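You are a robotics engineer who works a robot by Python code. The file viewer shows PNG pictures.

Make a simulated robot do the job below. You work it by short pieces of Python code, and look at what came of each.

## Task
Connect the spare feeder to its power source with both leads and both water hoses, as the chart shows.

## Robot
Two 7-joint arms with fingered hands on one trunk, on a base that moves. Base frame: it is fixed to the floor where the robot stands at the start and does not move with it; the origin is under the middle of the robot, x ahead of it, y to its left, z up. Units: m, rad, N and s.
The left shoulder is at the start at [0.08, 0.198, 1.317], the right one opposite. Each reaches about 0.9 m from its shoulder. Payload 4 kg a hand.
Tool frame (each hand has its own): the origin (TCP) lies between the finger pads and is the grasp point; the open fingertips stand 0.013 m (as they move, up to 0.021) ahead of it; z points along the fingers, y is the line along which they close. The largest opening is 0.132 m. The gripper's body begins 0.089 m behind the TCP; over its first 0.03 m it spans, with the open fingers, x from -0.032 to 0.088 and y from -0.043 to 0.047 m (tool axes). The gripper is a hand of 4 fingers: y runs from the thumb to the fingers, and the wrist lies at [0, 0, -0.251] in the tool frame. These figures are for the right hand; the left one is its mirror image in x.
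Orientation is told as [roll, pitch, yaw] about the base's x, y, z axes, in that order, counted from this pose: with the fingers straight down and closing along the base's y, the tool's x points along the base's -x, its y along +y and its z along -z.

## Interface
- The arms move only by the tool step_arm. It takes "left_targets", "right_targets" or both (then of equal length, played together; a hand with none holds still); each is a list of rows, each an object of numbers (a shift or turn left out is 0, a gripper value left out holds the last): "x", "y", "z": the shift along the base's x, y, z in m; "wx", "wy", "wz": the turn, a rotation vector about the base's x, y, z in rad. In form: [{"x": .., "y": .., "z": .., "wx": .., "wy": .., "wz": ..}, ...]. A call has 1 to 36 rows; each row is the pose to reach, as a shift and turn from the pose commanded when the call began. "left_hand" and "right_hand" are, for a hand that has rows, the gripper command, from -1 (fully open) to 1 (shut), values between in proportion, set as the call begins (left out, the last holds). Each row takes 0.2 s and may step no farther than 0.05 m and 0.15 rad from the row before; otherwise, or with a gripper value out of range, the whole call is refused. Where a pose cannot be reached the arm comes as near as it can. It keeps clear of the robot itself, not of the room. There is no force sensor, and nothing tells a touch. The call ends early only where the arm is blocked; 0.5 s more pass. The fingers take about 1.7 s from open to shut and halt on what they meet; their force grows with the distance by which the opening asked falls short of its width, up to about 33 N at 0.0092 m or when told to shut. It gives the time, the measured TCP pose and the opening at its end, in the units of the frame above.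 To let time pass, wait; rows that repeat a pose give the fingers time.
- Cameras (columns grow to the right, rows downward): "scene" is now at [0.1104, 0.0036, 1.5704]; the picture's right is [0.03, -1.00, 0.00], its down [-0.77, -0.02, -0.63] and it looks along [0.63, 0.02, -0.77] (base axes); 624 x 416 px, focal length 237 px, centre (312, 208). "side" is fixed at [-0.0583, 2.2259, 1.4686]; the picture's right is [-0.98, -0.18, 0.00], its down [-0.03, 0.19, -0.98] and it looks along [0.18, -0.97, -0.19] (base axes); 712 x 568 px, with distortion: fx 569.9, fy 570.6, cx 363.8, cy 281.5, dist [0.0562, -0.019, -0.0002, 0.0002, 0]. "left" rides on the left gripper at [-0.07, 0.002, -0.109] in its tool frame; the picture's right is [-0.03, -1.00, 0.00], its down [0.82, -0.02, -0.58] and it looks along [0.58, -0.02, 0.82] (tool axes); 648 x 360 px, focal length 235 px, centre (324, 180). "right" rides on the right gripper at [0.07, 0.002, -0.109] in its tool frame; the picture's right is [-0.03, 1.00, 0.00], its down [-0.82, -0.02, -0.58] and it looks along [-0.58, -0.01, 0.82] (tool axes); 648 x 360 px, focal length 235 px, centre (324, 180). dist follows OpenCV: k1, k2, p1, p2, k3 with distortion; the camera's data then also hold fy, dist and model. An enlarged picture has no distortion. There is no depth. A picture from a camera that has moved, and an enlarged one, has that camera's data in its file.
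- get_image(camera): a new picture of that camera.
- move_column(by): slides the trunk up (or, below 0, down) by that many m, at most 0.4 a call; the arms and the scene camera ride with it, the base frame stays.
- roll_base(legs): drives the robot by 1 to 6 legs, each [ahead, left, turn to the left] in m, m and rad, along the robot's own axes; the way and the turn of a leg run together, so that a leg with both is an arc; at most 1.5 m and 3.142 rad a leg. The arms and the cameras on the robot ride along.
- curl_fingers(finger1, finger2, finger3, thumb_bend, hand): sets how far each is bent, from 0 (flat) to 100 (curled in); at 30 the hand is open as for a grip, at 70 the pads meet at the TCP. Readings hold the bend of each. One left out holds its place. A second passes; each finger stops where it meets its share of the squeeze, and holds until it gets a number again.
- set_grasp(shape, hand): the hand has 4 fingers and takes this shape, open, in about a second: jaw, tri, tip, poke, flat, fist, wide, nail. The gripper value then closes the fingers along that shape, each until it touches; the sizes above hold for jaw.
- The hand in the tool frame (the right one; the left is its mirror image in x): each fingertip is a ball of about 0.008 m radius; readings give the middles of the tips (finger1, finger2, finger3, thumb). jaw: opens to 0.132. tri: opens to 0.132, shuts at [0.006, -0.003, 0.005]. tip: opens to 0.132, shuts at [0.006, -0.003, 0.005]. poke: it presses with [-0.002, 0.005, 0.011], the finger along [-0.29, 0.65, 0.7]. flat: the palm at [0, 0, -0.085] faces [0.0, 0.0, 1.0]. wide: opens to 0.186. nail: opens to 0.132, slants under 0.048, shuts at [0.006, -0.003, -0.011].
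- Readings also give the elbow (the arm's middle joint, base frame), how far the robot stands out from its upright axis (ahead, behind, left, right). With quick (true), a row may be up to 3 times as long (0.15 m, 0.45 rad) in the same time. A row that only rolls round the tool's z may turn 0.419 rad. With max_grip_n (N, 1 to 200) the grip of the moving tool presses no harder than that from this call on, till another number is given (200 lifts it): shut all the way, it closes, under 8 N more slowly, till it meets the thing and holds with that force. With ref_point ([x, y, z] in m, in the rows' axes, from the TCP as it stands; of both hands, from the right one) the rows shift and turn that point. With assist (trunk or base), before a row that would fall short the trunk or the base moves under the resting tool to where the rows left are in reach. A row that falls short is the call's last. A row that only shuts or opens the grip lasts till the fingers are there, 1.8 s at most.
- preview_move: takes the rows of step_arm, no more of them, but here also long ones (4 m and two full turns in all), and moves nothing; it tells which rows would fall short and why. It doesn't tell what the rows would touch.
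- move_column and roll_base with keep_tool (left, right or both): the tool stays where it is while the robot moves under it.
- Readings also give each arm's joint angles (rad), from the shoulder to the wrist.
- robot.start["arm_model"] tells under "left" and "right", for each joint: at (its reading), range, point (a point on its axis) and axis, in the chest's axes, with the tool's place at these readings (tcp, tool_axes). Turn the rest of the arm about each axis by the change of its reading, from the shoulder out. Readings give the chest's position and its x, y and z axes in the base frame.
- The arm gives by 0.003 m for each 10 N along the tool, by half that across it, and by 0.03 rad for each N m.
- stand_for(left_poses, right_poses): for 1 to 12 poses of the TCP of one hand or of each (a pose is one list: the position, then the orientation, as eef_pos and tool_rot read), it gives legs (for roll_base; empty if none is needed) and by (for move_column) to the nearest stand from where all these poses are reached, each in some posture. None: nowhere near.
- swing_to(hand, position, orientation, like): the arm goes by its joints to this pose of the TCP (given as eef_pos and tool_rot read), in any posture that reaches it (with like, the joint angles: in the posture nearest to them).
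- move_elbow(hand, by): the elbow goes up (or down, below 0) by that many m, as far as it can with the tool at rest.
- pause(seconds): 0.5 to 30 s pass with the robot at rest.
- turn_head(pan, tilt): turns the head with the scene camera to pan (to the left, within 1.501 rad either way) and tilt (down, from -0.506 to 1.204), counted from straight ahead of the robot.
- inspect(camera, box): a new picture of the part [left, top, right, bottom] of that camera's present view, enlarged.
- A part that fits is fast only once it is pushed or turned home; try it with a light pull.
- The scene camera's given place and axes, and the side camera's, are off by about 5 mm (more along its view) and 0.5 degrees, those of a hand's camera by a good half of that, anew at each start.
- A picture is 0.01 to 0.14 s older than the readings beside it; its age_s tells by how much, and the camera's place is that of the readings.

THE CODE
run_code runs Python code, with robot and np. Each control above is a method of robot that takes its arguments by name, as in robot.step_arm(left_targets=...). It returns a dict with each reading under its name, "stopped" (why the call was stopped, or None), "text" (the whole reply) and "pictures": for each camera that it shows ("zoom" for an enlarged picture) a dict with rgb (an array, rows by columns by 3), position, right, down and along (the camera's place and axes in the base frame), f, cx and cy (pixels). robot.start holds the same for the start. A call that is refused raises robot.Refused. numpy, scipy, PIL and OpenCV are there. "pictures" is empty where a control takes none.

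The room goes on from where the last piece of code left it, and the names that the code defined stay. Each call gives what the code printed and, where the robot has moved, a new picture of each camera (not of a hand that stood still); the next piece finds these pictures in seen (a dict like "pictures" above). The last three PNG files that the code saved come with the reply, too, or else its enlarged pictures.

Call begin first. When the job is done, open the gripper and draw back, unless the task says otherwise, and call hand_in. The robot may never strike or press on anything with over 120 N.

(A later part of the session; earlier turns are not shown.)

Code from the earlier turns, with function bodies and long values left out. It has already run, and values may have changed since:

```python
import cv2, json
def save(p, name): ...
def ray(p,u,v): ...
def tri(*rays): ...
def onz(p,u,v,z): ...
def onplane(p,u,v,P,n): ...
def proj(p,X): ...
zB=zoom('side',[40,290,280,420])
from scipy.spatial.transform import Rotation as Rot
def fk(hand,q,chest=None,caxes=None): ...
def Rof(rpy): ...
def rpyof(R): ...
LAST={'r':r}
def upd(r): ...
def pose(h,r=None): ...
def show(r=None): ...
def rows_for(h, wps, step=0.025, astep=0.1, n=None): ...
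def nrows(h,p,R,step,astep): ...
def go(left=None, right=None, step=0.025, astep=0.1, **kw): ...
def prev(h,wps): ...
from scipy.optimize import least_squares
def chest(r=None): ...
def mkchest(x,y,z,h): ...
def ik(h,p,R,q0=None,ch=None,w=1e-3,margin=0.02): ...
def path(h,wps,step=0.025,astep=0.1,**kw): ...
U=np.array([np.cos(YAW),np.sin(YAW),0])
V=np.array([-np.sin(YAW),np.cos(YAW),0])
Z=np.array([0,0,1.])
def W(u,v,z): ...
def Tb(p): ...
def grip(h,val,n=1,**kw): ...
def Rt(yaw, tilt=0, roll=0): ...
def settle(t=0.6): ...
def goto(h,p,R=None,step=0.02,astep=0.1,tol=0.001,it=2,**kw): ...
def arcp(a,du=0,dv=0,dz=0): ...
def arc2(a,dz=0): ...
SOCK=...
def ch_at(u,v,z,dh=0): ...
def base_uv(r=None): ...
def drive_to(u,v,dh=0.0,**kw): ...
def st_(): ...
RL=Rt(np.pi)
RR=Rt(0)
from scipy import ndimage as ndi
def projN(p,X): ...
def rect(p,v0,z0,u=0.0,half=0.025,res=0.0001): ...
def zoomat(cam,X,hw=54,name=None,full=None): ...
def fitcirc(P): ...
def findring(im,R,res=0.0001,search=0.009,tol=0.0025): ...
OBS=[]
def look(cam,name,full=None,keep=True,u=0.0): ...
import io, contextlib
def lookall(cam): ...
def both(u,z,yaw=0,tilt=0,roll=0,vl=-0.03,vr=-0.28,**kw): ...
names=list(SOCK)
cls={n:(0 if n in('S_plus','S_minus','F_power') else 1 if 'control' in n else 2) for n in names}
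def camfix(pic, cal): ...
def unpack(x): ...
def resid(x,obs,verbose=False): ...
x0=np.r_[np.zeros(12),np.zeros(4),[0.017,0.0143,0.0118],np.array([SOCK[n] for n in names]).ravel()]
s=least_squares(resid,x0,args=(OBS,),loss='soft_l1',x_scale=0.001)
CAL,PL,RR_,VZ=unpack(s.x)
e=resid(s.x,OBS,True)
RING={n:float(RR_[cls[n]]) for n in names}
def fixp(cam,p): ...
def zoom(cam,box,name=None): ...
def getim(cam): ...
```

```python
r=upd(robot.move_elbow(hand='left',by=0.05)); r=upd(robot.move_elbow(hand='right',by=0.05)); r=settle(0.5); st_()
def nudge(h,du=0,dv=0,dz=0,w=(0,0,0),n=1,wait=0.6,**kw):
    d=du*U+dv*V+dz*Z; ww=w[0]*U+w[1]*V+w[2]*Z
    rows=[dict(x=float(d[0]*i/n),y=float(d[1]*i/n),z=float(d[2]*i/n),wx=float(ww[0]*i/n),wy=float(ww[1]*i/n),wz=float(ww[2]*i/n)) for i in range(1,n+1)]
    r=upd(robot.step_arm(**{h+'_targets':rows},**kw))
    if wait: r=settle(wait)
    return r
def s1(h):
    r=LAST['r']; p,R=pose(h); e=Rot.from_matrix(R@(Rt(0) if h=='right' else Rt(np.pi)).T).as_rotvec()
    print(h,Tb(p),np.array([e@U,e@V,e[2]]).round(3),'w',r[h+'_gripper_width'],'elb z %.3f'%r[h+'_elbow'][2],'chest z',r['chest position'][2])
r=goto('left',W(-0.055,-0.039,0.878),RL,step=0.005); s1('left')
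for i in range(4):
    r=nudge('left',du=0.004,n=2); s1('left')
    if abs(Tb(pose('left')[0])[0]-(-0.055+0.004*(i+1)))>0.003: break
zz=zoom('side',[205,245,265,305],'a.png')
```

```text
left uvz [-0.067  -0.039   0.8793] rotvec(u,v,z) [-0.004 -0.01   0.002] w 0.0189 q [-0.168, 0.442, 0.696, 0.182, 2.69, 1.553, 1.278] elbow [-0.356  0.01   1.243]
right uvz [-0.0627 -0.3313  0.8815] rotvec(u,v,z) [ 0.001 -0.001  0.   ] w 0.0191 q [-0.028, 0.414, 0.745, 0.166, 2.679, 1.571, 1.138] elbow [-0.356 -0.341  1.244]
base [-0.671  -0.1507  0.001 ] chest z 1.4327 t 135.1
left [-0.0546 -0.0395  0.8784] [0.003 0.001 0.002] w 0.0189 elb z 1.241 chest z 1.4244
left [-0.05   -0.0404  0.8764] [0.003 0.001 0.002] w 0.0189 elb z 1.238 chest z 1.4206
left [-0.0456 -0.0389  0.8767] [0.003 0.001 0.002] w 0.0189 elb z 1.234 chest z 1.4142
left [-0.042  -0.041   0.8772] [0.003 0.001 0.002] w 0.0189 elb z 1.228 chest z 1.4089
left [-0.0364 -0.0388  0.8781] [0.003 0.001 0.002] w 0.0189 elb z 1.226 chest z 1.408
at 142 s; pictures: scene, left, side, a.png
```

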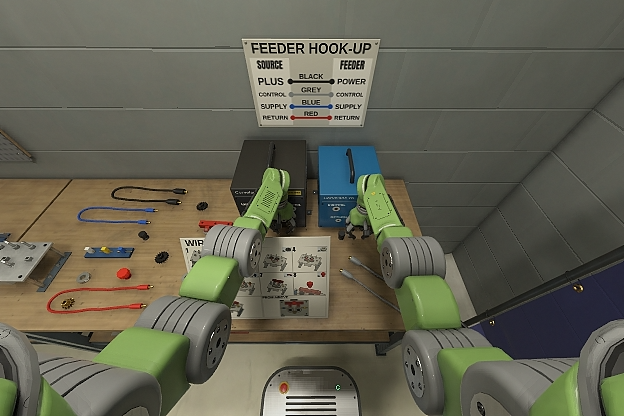

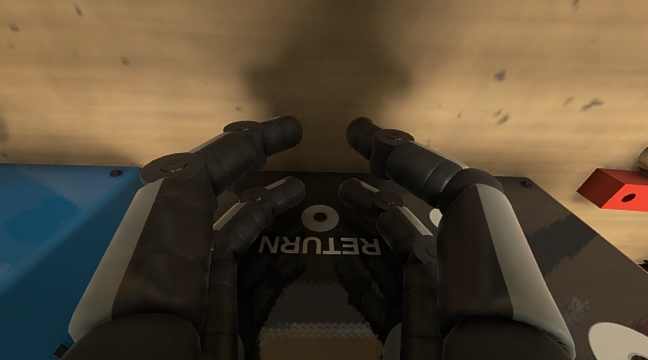

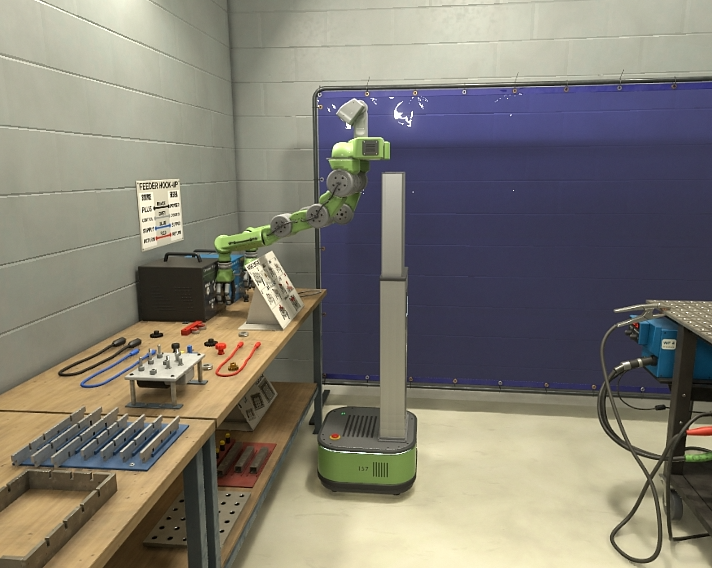

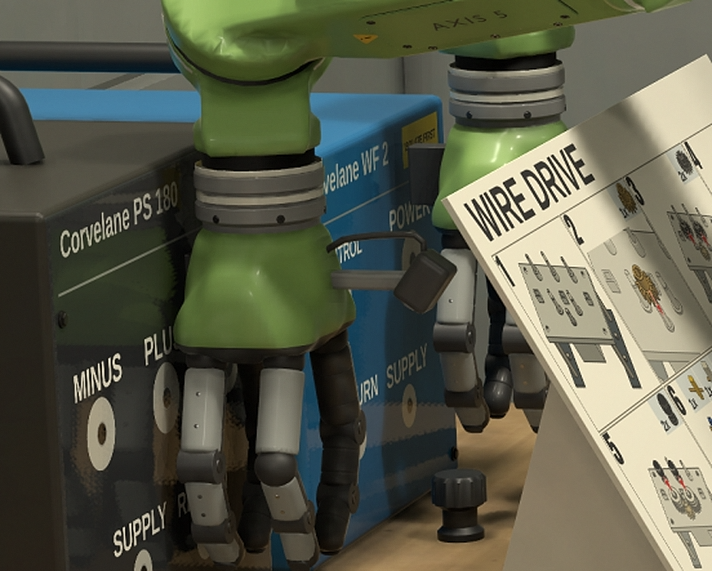

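```python
r=go(left=(W(-0.07,-0.039,0.90),RL),right=(W(-0.07,-0.33,0.90),RR),step=0.01)
r=go(left=(W(-0.075,0.0,1.10),RL),right=(W(-0.075,-0.30,1.10),RR),step=0.025)
r=go(left=(W(-0.075,0.0,1.16),RL),right=(W(-0.075,-0.30,1.16),RR),step=0.025)
print(r['trunk travel left (down, up)'])
r=drive_to(-0.80,0.42)
st_()
```

```text
left off by [ 0.0006  0.0024 -0.002 ] 0.005
left off by [-0.003  -0.0048 -0.0008] 0.005
right off by [-0.0013  0.001   0.0026] 0.006
[-0.819, 0.021]
base [-0.7928  0.4284 -0.008 ]
left uvz [-0.1955  0.5624  1.1607] rotvec(u,v,z) [ 0.001 -0.001 -0.009] w 0.0189 q [-0.103, 0.374, 1.41, 0.199, 2.065, 2.613, 0.599] elbow [-0.494  0.595  1.325]
right uvz [-0.1991  0.2662  1.1618] rotvec(u,v,z) [ 0.004  0.003 -0.014] w 0.0191 q [-0.089, 0.374, 1.414, 0.197, 2.058, 2.628, 0.578] elbow [-0.497  0.242  1.324]
base [-0.7928  0.4284 -0.008 ] chest z 1.4103 t 152.8
at 153 s; pictures: scene, right, left, side
```

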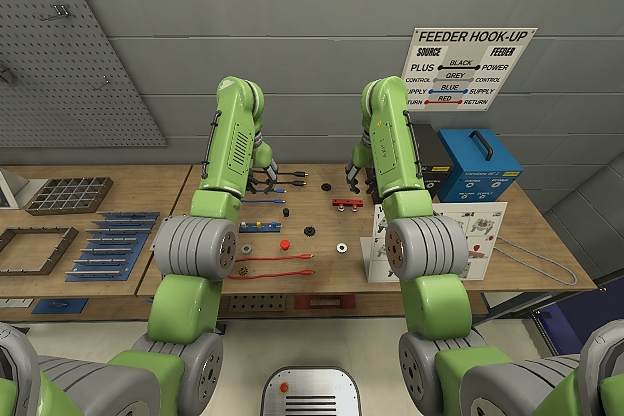

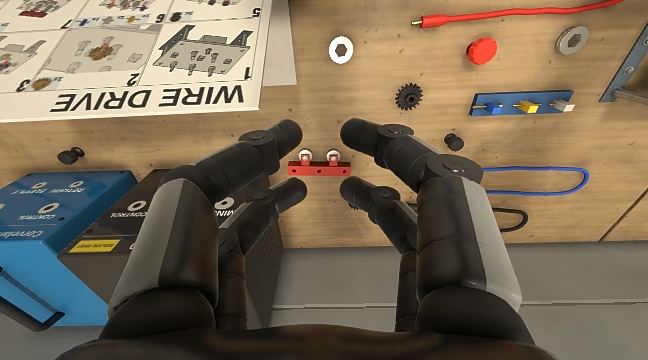

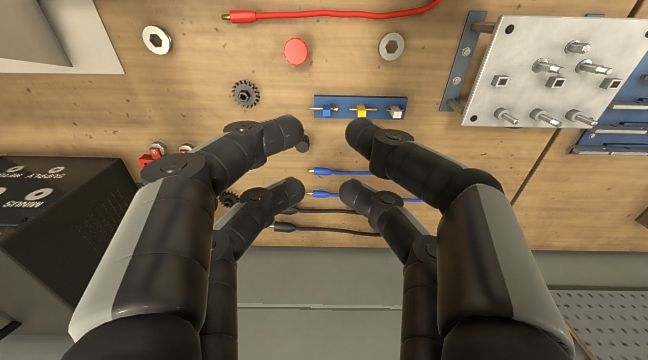

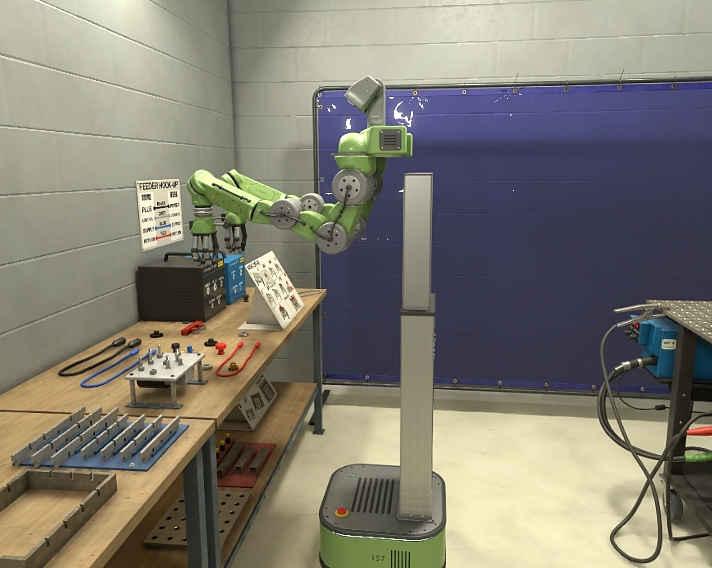

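```python
RLp=Rt(np.pi/2); RRp=Rt(-np.pi/2)
r=path('left',[(W(-0.255,0.50,1.02),Rt(np.pi*0.6)),(W(-0.255,0.47,0.95),RLp)],left_hand=0.35); r=settle(1.2)
st_()
fL=getim('left')
zr1=zoomat('left',W(-0.255,0.43,0.83),name='a.png',full=fL)
```

```text
left uvz [-0.254  0.469  0.948] rotvec(u,v,z) [-0.002  0.003 -1.567] w 0.042 q [-0.314, -0.003, 1.251, 0.384, 2.48, 2.0, -0.335] elbow [-0.548  0.568  1.218]
right uvz [-0.199   0.2657  1.1617] rotvec(u,v,z) [ 0.004  0.003 -0.014] w 0.0191 q [-0.089, 0.386, 1.419, 0.182, 2.051, 2.637, 0.571] elbow [-0.495  0.242  1.324]
base [-0.7928  0.4284 -0.008 ] chest z 1.406 t 157.9
at 158 s; pictures: scene, left, side, a.png
```

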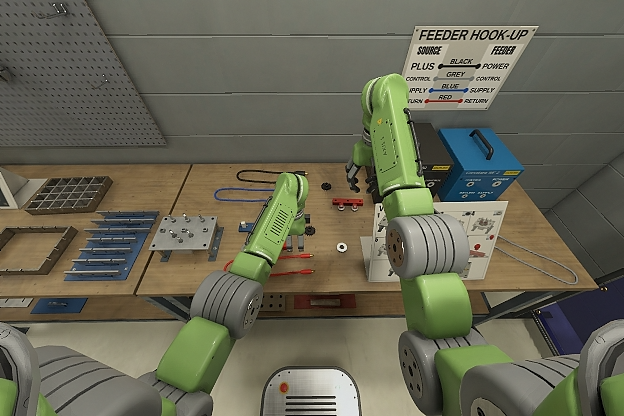

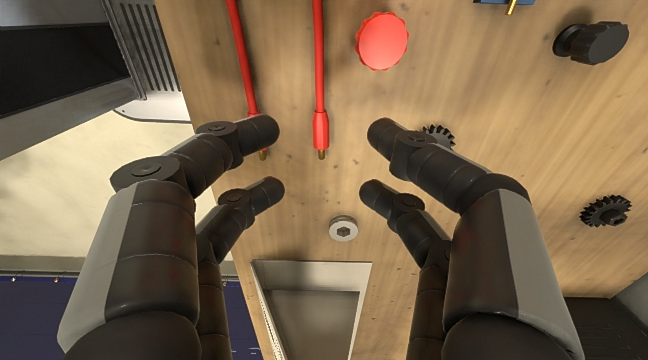

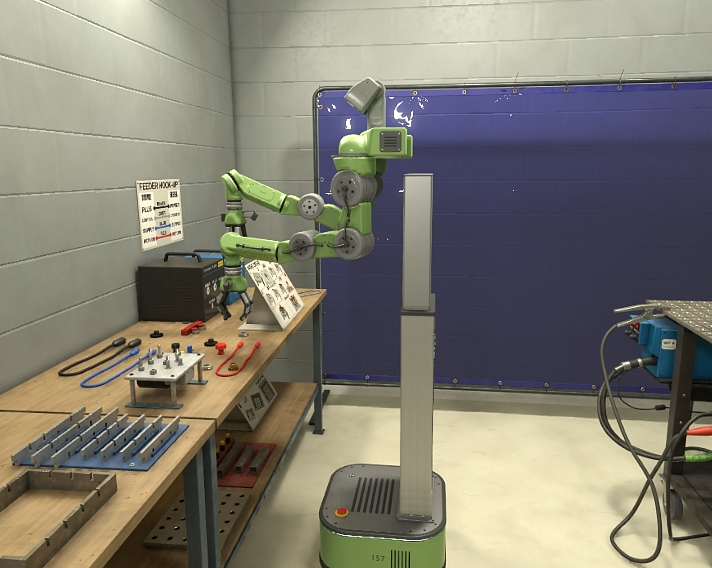

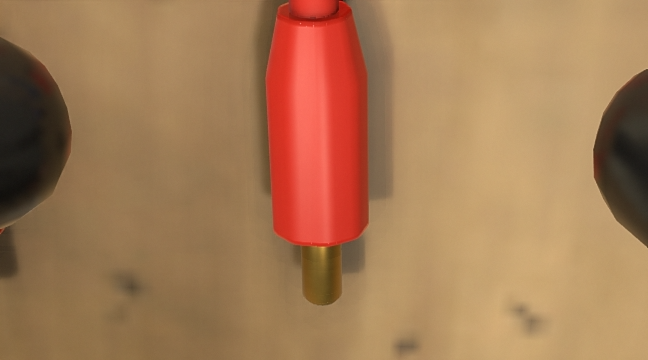

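```python
r=go(left=(W(-0.262,0.405,0.94),RLp)); r=settle(1.2)
fL2=getim('left')
zr2=zoomat('left',W(-0.255,0.43,0.83),name='a.png',full=fL2)
zr2b=zoomat('left',W(-0.32,0.43,0.83),name='b.png',full=fL2)
```

```text
at 160 s; pictures: scene, left, side, a.png, b.png
```

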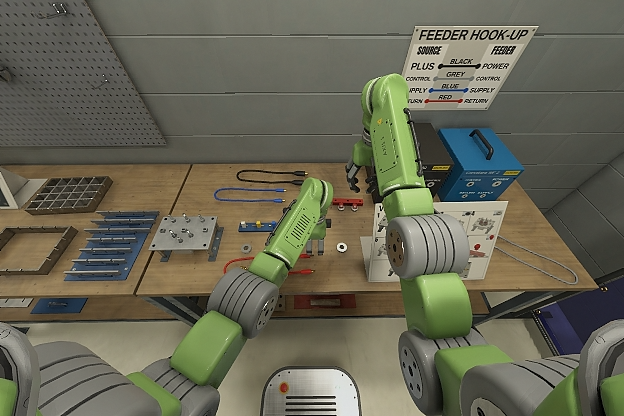

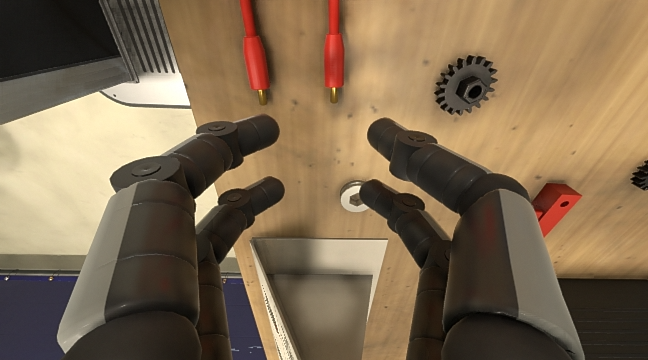

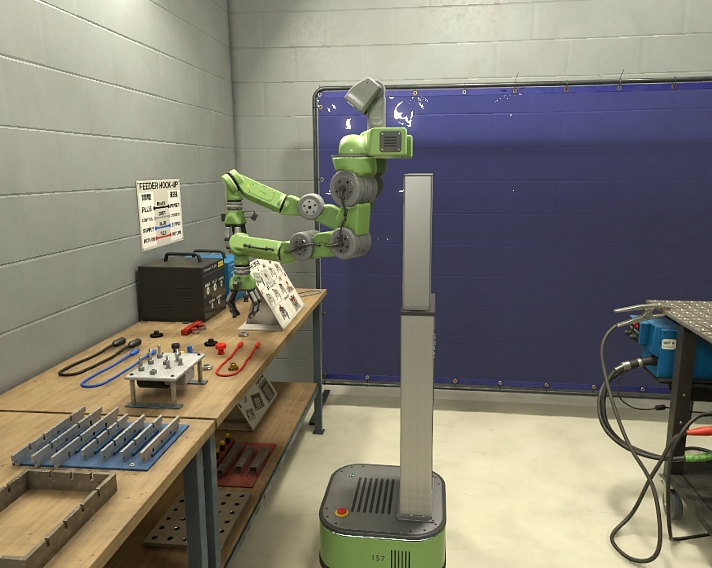

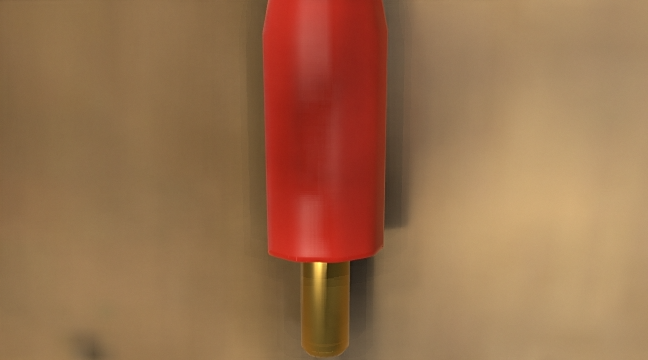

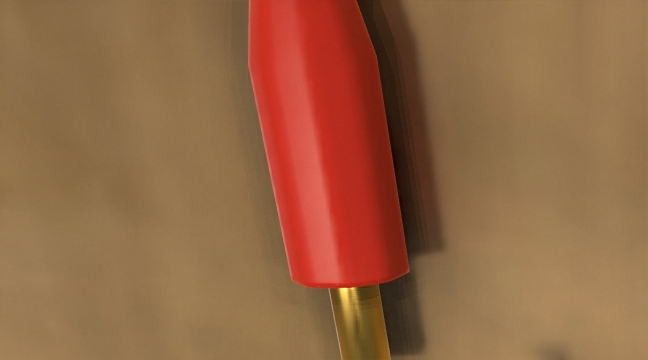

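```python
def T3(*a):
    X,e=tri(*a); return Tb(X),e
print('front L',T3(ray(zr1,273,230),ray(zr2,268,249)))
print('front R',T3(ray(zr1,368,226),ray(zr2,383,246)))
print('shoulder L',T3(ray(zr1,267,78),ray(zr2,263,35)))
print('shoulder R',T3(ray(zr1,367,76),ray(zr2,387,33)))
print('tip',T3(ray(zr1,322,297),ray(zr2,325,351)))
# bench height: best match of the wood between the two views
def ortho(p,u0,u1,v0,v1,z,res=0.0005):
    us=np.arange(u1,u0,-res); vs=np.arange(v1,v0,-res); A,B=np.meshgrid(vs,us)
    X=W(0,0,z)[None,None]+A[...,None]*V+B[...,None]*U
    uv=(projN(p,X)-0.5).astype(np.float32)
    return cv2.remap(np.asarray(p['rgb']),uv[...,0],uv[...,1],cv2.INTER_CUBIC)
for z in np.arange(0.812,0.83,0.002):
    a=ortho(fL,-0.295,-0.21,0.36,0.40,z).astype(float).mean(2);b=ortho(fL2,-0.295,-0.21,0.36,0.40,z).astype(float).mean(2)
    hp=lambda x: ndi.gaussian_filter(x,1.5)-ndi.gaussian_filter(x,8)
    a,b=hp(a),hp(b); print(round(z,3),round(np.corrcoef(a.ravel(),b.ravel())[0,1],3),end='; ')
print()
for nm,uv in [('end',(314,12)),('tip',(322,300))]: print(nm,Tb(onz(zr1,*uv,0.827)))
for nm,uv in [('front',(351,275)),('shoulder',(313,62))]: print('near',nm,Tb(onz(zr2b,*uv,0.827)))
```

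```text
front L (array([-0.2631,  0.4213,  0.8305]), [0.0005, 0.0005])
front R (array([-0.2466,  0.4218,  0.8289]), [0.0006, 0.0006])
shoulder L (array([-0.2644,  0.4482,  0.8292]), [0.0004, 0.0004])
shoulder R (array([-0.248 ,  0.4488,  0.8286]), [0.0006, 0.0006])
tip (array([-0.2541,  0.4056,  0.8261]), [0.0007, 0.0007])
0.812 0.186; 0.814 0.212; 0.816 0.241; 0.818 0.272; 0.82 0.275; 0.822 0.254; 0.824 0.235; 0.826 0.203; 0.828 0.167; 
end [-0.2574  0.4587  0.827 ]
tip [-0.2548  0.4057  0.827 ]
near front [-0.319   0.4172  0.827 ]
near shoulder [-0.3205  0.4448  0.827 ]
at 160 s; pictures: none, as the robot has not moved
```

```python
ims=[]
for sh in ('tri','tip','nail'):
    r=upd(robot.set_grasp(shape=sh,hand='right')); print(sh,'open',r['right_bend'],r['right_fingertips'])
    r=grip('right',0.7); r=settle(0.5); print(sh,r['right_gripper_width'],r['right_bend'],r['right_fingertips'])
    ims.append(getim('right')['rgb'])
r=upd(robot.set_grasp(shape='jaw',hand='right')); r=grip('right',0.35)
save(np.vstack(ims),'a.png')
```

```text
tri open [32.0, 31.0, 32.0, 33.0] [[0.0184, 0.071, 0.0058], [-0.0176, 0.0715, 0.0058], [-0.0177, -0.0714, 0.0053], [0.0181, -0.0706, 0.0074]]
tri 0.0202 [64.0, 64.0, 64.0, 64.0] [[0.0182, 0.0179, 0.0051], [-0.0184, 0.0177, 0.0048], [-0.0181, -0.0172, 0.0049], [0.0179, -0.0177, 0.0047]]
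tip open [31.0, 31.0, 31.0, 33.0] [[0.0181, 0.0725, 0.0059], [-0.0186, 0.0716, 0.0064], [-0.0179, -0.0722, 0.0056], [0.0176, -0.0721, 0.0056]]
tip 0.0193 [64.0, 64.0, 64.0, 64.0] [[0.018, 0.0178, 0.0041], [-0.0178, 0.0178, 0.0049], [-0.0183, -0.018, 0.0057], [0.0184, -0.0183, 0.0064]]
nail open [31.0, 32.0, 32.0, 33.0] [[0.0183, 0.0729, 0.0051], [-0.0181, 0.0711, 0.0067], [-0.0183, -0.0701, 0.0056], [0.0184, -0.0718, 0.0063]]
nail 0.0193 [70.0, 70.0, 70.0, 54.0] [[0.0185, 0.0175, -0.0113], [-0.0172, 0.0183, -0.0115], [-0.018, -0.0179, -0.0106], [0.018, -0.0173, -0.0109]]
at 176 s; pictures: scene, right, side, a.png
```

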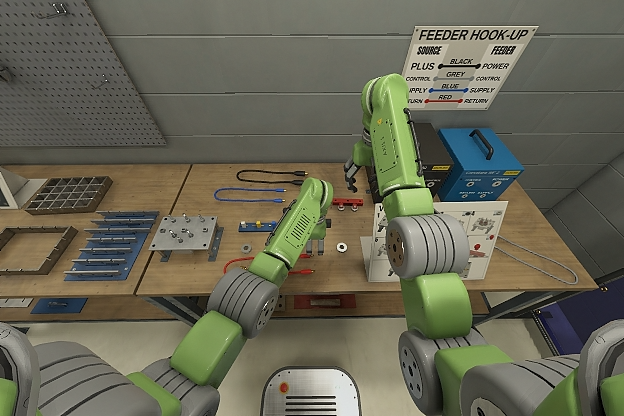

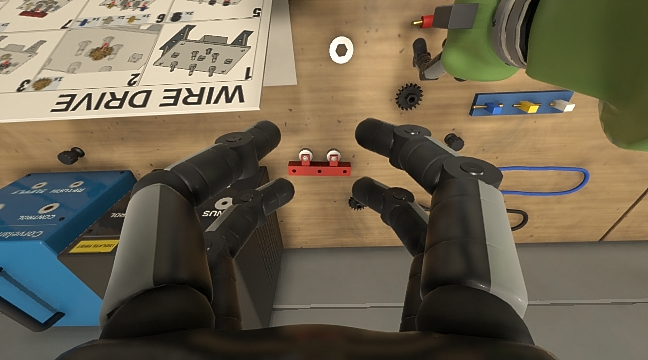

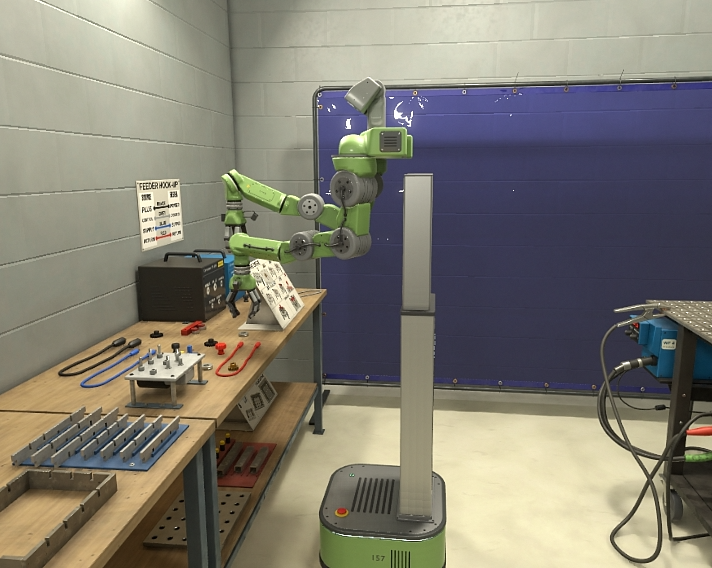

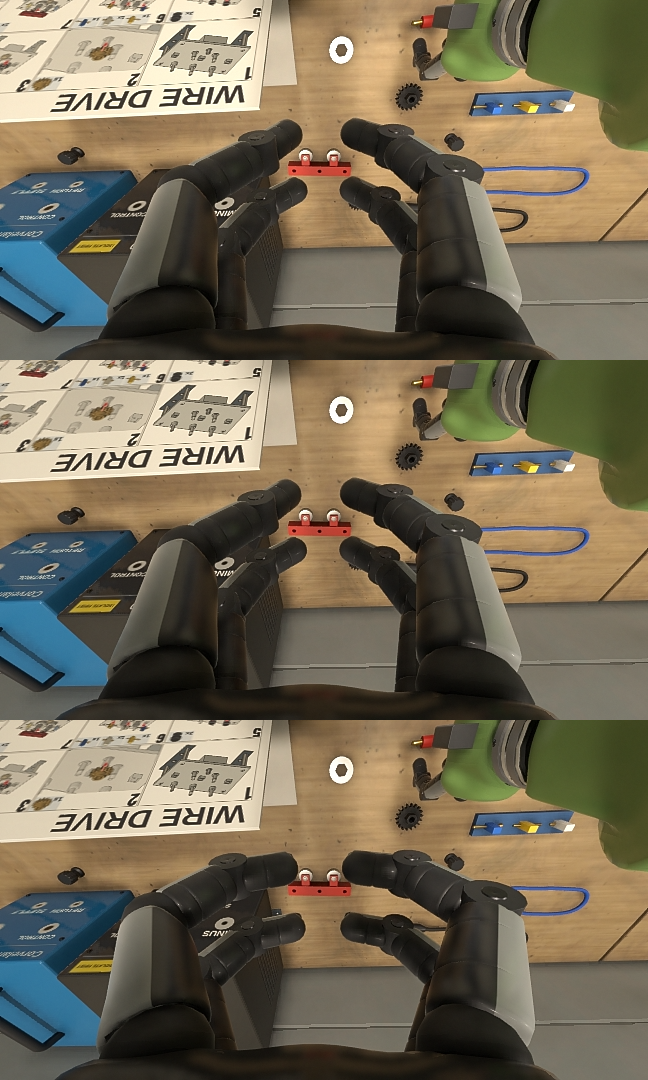

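```python
TZ=0.819
zk=zoom('side',[195,325,265,381]); 
print('knob',[Tb(onz(fL,*uv,0.85)).round(3) for uv in [(382,40),(356,42),(382,70)]])
print('knob top tri',T3(ray(fL,382,40),ray(zB,533,255)))
r=go(left=(W(-0.2562,0.4585,0.87),Rt(np.pi/2+0.045)),left_hand=0.5); r=settle(1.0); s1('left')
print(r['left_fingertips'])
```

```text
knob [array([-0.214,  0.521,  0.85 ]), array([-0.232,  0.519,  0.85 ]), array([-0.21 ,  0.501,  0.85 ])]
knob top tri (array([-0.2146,  0.5214,  0.8586]), [0.0008, 0.0008])
left [-0.2569  0.4595  0.8712] [-0.002 -0.001 -1.529] w 0.0329 elb z 1.186 chest z 1.406
[[-0.0178, 0.0243, 0.005], [0.0182, 0.0239, 0.0046], [0.0182, -0.0237, 0.0049], [-0.0188, -0.0241, 0.0054]]
at 178 s; pictures: scene, left, side, 322_zoom.png
```

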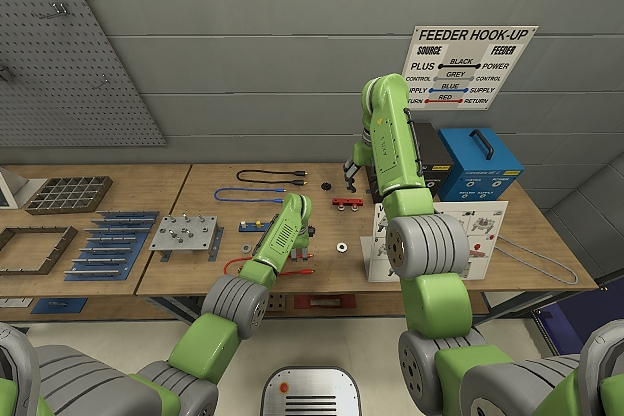

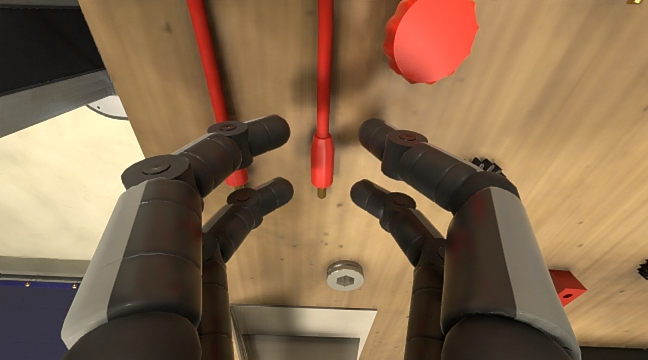

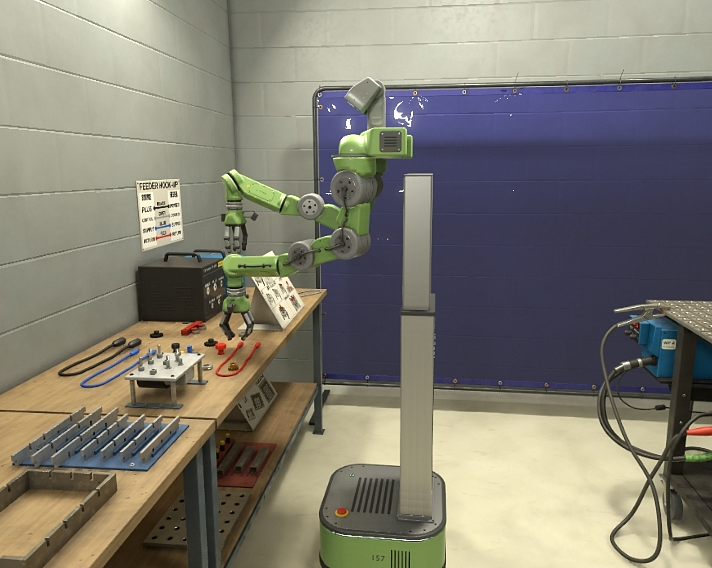

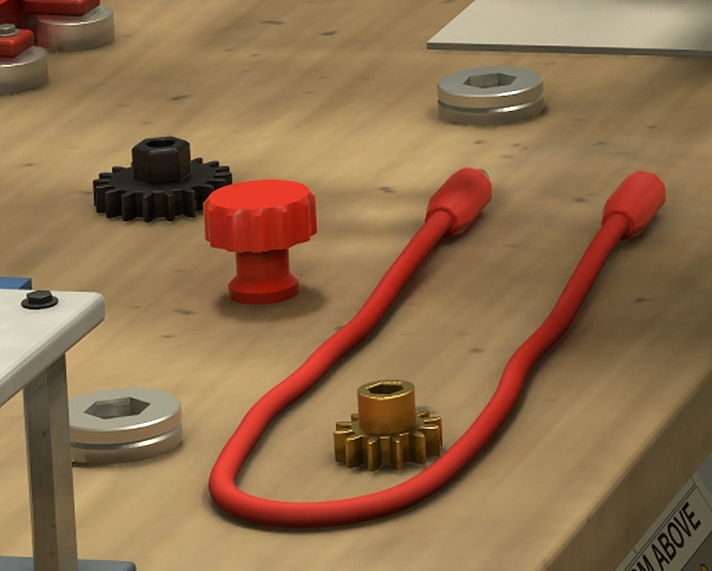

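```python
Rg=Rt(np.pi/2+0.045)
r=goto('left',W(-0.2565,0.4585,0.842),Rg,step=0.008); s1('left')
r=goto('left',W(-0.2565,0.4585,0.8325),Rg,step=0.004,it=1); s1('left')
za=zoom('left',[270,140,378,250],'a.png')
r=grip('left',1.0,max_grip_n=20); r=settle(1.0); s1('left'); print(r['left_fingertips'],r['left_bend'])
zb=zoom('left',[270,140,378,250],'b.png')
```

```text
left [-0.256   0.4595  0.8413] [ 0.011  0.002 -1.52 ] w 0.0329 elb z 1.180 chest z 1.406
left off by [-0.0004  0.0004  0.003 ] 0.006
left off by [-0.      0.0001  0.0031] 0.01
left [-0.2565  0.4586  0.8356] [-0.007  0.007 -1.531] w 0.0323 elb z 1.176 chest z 1.4057
left [-0.2542  0.4563  0.836 ] [ 0.001  0.003 -1.529] w 0.0023 elb z 1.176 chest z 1.4053
[[-0.0179, 0.0113, 0.0072], [0.0185, 0.0143, 0.0062], [0.0182, -0.016, 0.005], [-0.0176, -0.0102, 0.0072]] [67.0, 66.0, 65.0, 70.0]
at 185 s; pictures: scene, left, side, a.png, b.png
```

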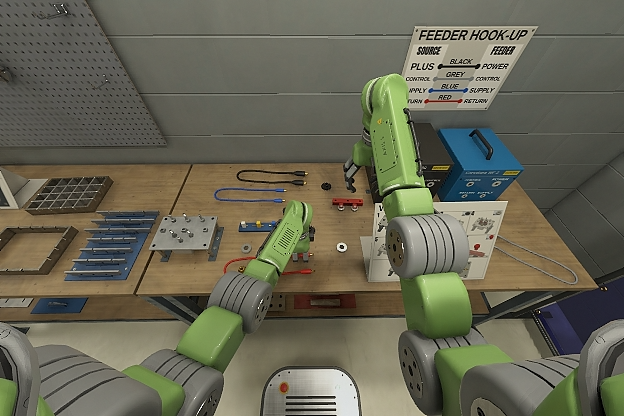

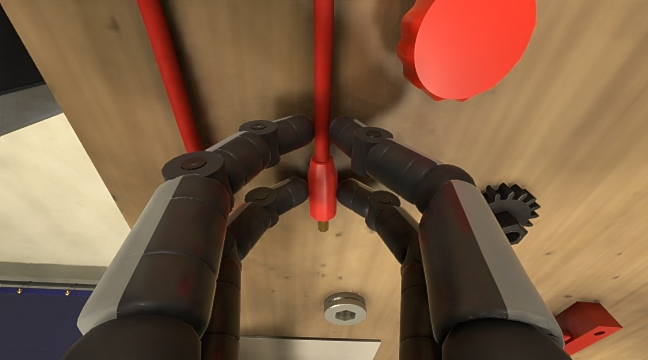

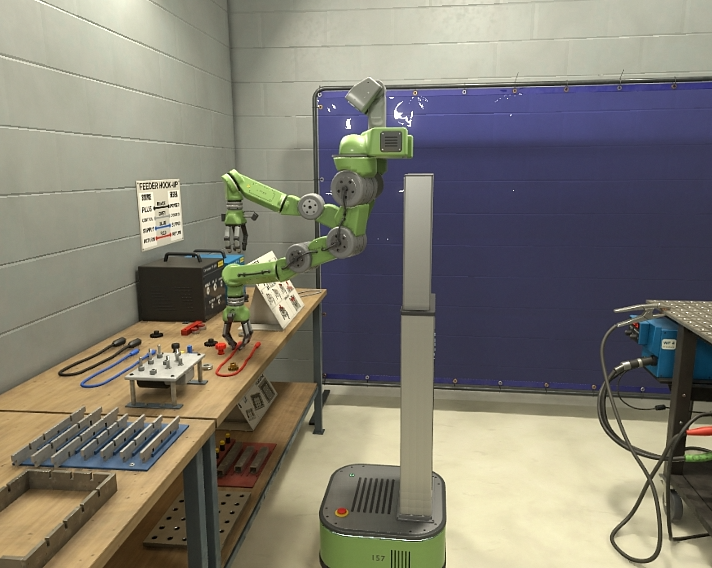

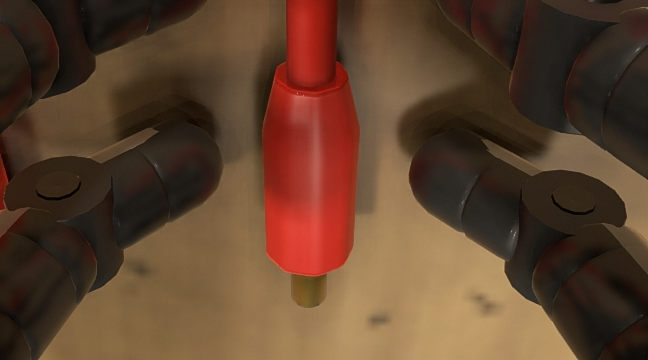

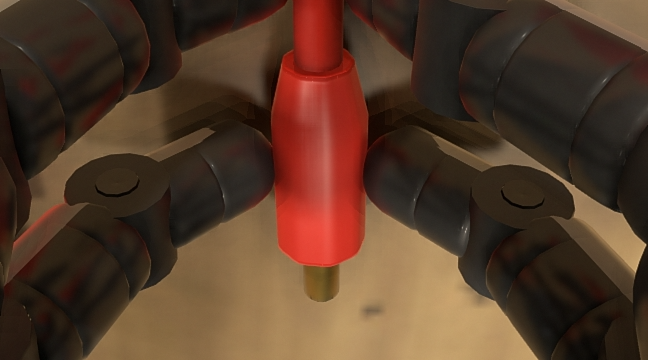

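```python
r=nudge('left',dz=0.02,n=5,wait=0.8); s1('left'); print(r['left_fingertips'])
za=zoom('left',[270,140,378,250],'a.png')
r=nudge('left',dz=0.04,dv=0.008,n=5,wait=0.8); s1('left'); print(r['left_fingertips'])
zb=zoom('left',[270,140,378,250],'b.png')
zk=zoom('side',[195,305,285,381],'c.png')
```

```text
left [-0.2565  0.4573  0.8499] [-0.006  0.005 -1.528] w 0.0032 elb z 1.180 chest z 1.4051
[[-0.0184, 0.0112, 0.0059], [0.0182, 0.013, 0.0054], [0.0179, -0.0139, 0.005], [-0.0181, -0.0095, 0.0057]]
left [-0.2553  0.4642  0.8897] [-0.007  0.004 -1.528] w 0.0032 elb z 1.196 chest z 1.4088
[[-0.0184, 0.0112, 0.0059], [0.0182, 0.013, 0.0054], [0.0179, -0.0139, 0.005], [-0.0181, -0.0095, 0.0057]]
at 189 s; pictures: scene, left, side, a.png, b.png, c.png
```

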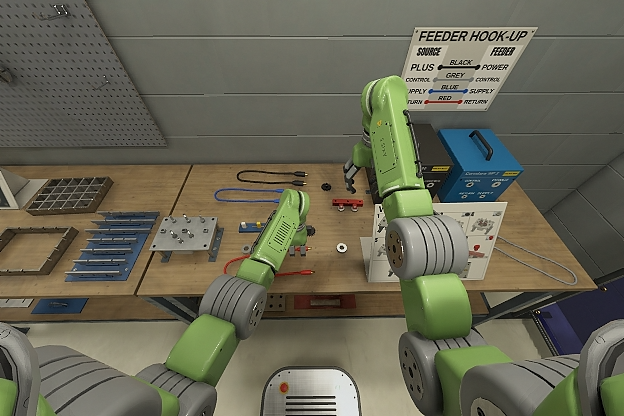

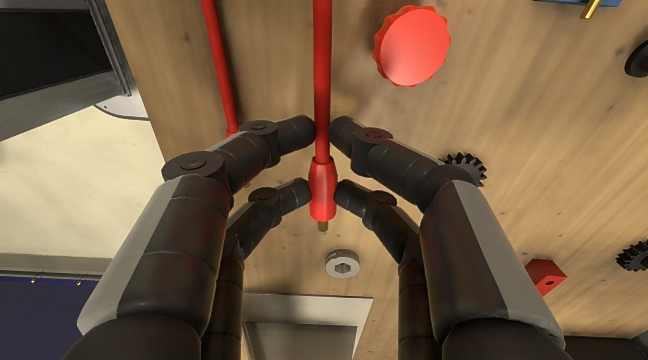

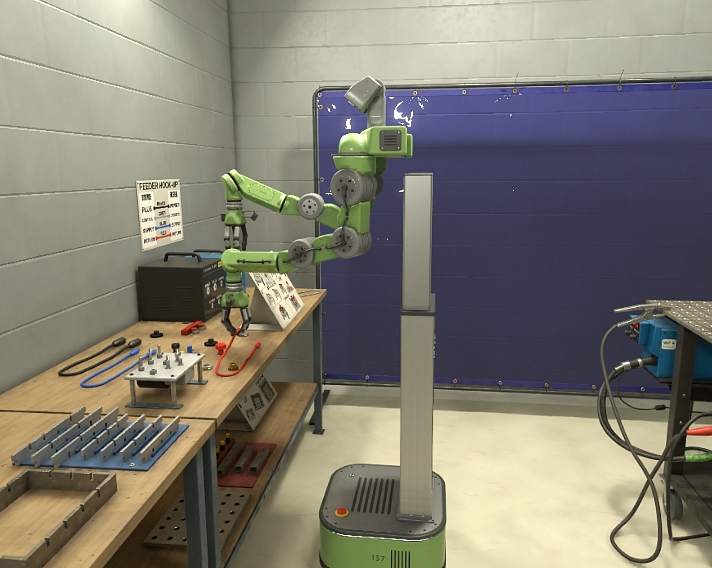

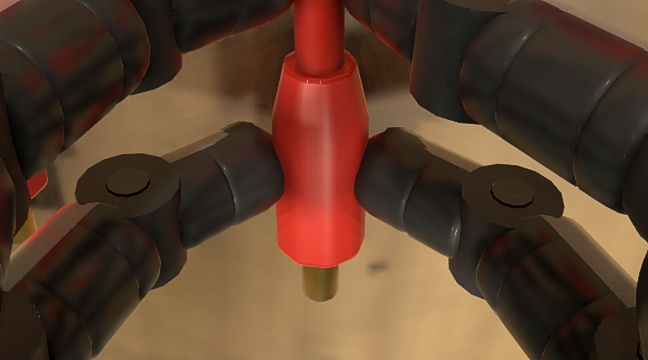

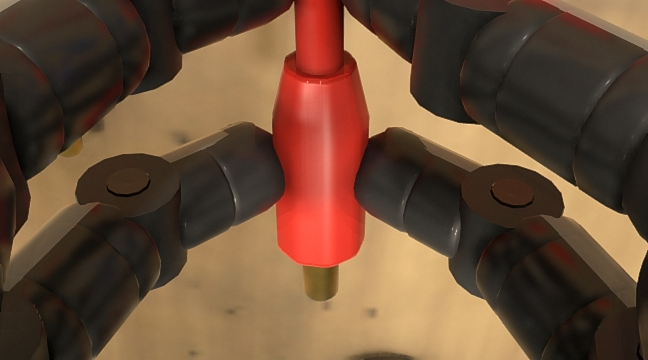

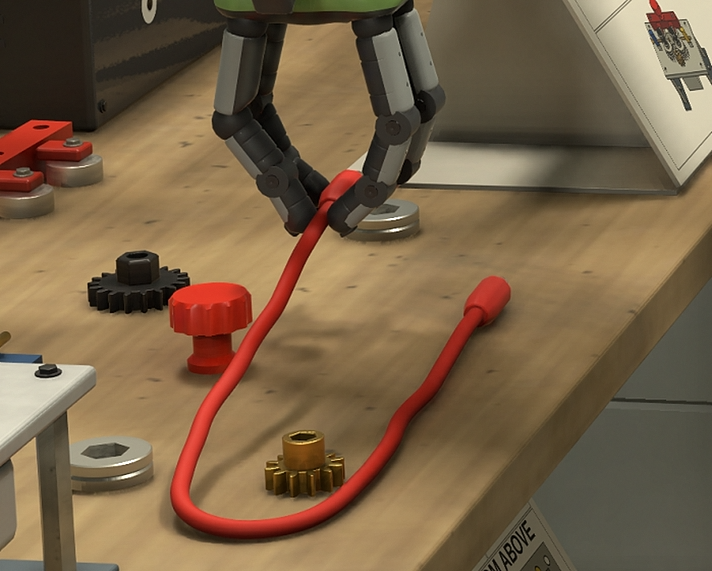

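```python
r=go(left=(W(-0.215,0.495,0.94),Rt(np.pi/2,0,-0.3)),step=0.008,astep=0.04); r=settle(1.0); s1('left')
zk=zoom('side',[195,295,295,381],'c.png')
```

```text
left [-0.2154  0.4956  0.9414] [-0.233 -0.237 -1.553] w 0.0031 elb z 1.208 chest z 1.4088
at 193 s; pictures: scene, left, side, c.png
```

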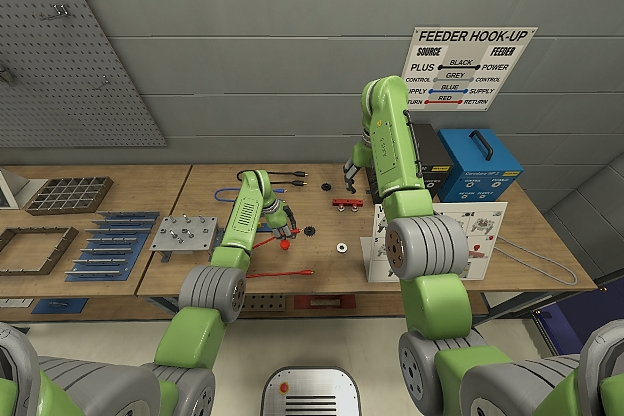

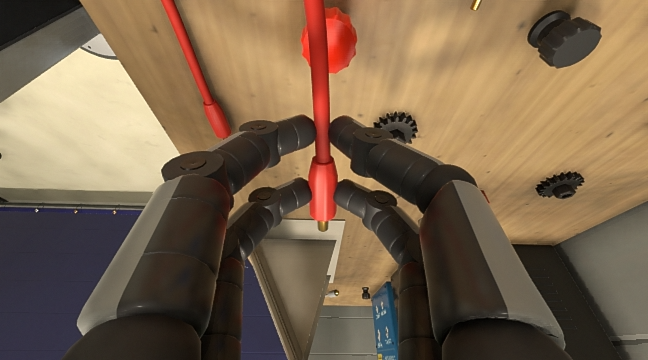

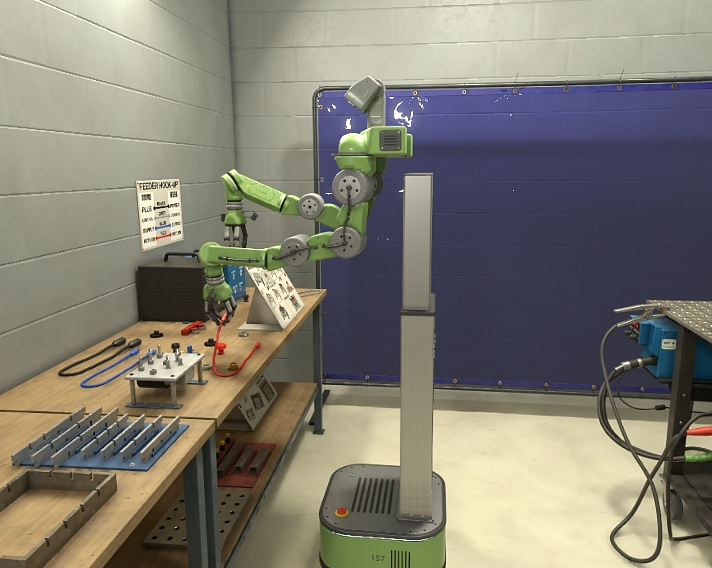

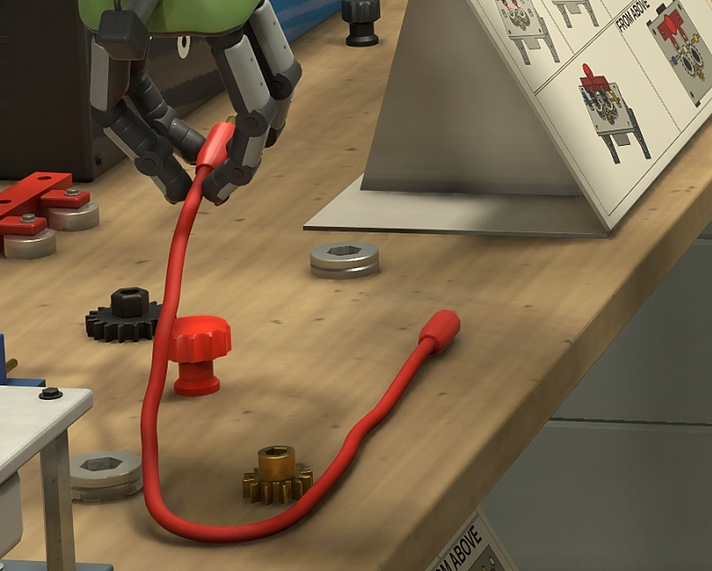

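```python
def caps(h,q,ch):
    pts,T=fk(h,q,*ch); sx=1 if h=='right' else -1; tcp=pts[-1]
    C=[('upper',pts[1],pts[2],0.065),('upper2',pts[2],pts[3],0.062),('fore',pts[3],pts[5],0.055),('wrist',pts[5],tcp+T@[0,0,-0.15],0.045),
       ('palm',tcp+T@[0,0.02,-0.11],tcp+T@[0,-0.02,-0.11],0.035),('cam',tcp+T@[0.03*sx,0,-0.128],tcp+T@[0.075*sx,0,-0.128],0.015),
       ('f1',tcp+T@[0,0.035,-0.08],tcp+T@[0,0.03,-0.03],0.028),('f2',tcp+T@[0,-0.035,-0.08],tcp+T@[0,-0.03,-0.03],0.028),('tips',tcp+T@[0.018,0,-0.005],tcp+T@[-0.018,0,-0.005],0.02)]
    return C
def segd(a,b,c,d):
    t=np.linspace(0,1,12)[:,None]; A=a+(b-a)*t; B=c+(d-c)*t
    return np.linalg.norm(A[:,None]-B[None],axis=2).min()
def armgap(ql,qr,ch=None):
    ch=ch or chest(); out=[(round(segd(a[1],a[2],b[1],b[2])-a[3]-b[3],3),a[0],b[0]) for a in caps('left',ql,ch) for b in caps('right',qr,ch)]
    return sorted(out)[:3]
qr,e,ea=ik('right',W(-0.321,0.454,0.835),RRp,q0=[-0.5,0.3,0.7,0.4,2.6,1.8,3.0]); print(qr,e,ea)
print(armgap(LAST['r']['left_joint angles'],qr))
qr2,e,ea=ik('right',W(-0.321,0.454,0.92),RRp,q0=qr); print(qr2,e,ea)
print(armgap(LAST['r']['left_joint angles'],qr2))
ql,e,ea=ik('left',W(-0.195,0.51,0.955),Rt(np.pi/2,0,-0.45)); print(ql,e,ea,armgap(ql,qr),armgap(ql,qr2))
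```

```text
[-0.5327  0.4412 -0.2035  1.4079  2.47    2.0232  2.982 ] 0.0027973567080451273 0.010216594090347067
[(np.float64(0.014), 'f1', 'palm'), (np.float64(0.017), 'f1', 'wrist'), (np.float64(0.028), 'f1', 'f1')]
[-0.539   0.3963 -0.0692  1.5764  2.1963  2.4462  2.7264] 6.17635038906813e-06 9.409737562013594e-06
[(np.float64(0.008), 'f1', 'f1'), (np.float64(0.017), 'fore', 'fore'), (np.float64(0.018), 'f1', 'palm')]
[ 0.008   0.3892  0.3847  0.9912  2.8423  2.1678 -0.6706] 2.2429235148688344e-05 0.00011573789000524406 [(np.float64(0.046), 'f1', 'palm'), (np.float64(0.046), 'f1', 'wrist'), (np.float64(0.054), 'f1', 'cam')] [(np.float64(0.037), 'f1', 'f1'), (np.float64(0.048), 'f1', 'palm'), (np.float64(0.052), 'f1', 'cam')]
at 193 s; pictures: none, as the robot has not moved
```

```python
r=go(left=(W(-0.198,0.507,0.952),Rt(np.pi/2,0,-0.38)),step=0.008,astep=0.04)
r=path('right',[(W(-0.25,0.32,1.10),Rt(-0.5)),(W(-0.325,0.35,0.98),Rt(-1.3))],right_hand=0.5)
r=upd(robot.roll_base(legs=[[0,0.06,0]],keep_tool='both'))
r=upd(robot.move_column(by=-0.06,keep_tool='both')); r=settle(1.0)
st_()
print(robot.preview_move(right_targets=rows_for('right',[(W(-0.321,0.43,0.92),RRp),(W(-0.321,0.454,0.87),RRp),(W(-0.321,0.454,0.835),RRp)]))['text'])
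zk=zoom('side',[195,295,295,381],'c.png')
```

```text
left uvz [-0.2003  0.5061  0.9528] rotvec(u,v,z) [-0.297 -0.291 -1.552] w 0.0031 q [-0.15, 0.265, 0.806, 0.726, 2.779, 2.136, -0.508] elbow [-0.504  0.65   1.156]
right uvz [-0.3228  0.3498  0.9803] rotvec(u,v,z) [ 0.001 -0.001 -1.297] w 0.0341 q [-0.178, -0.335, 1.255, 1.094, 1.993, 2.698, 1.888] elbow [-0.615  0.299  1.134]
base [-0.7918  0.4843 -0.01  ] chest z 1.3652 t 202.9
every row is in reach
right fingertips at the last pose, as now bent (base frame): [[0.708, 0.352, 0.83], [0.71, 0.316, 0.83], [0.661, 0.312, 0.83], [0.658, 0.348, 0.83]]
at 203 s; pictures: scene, right, left, side, c.png
```

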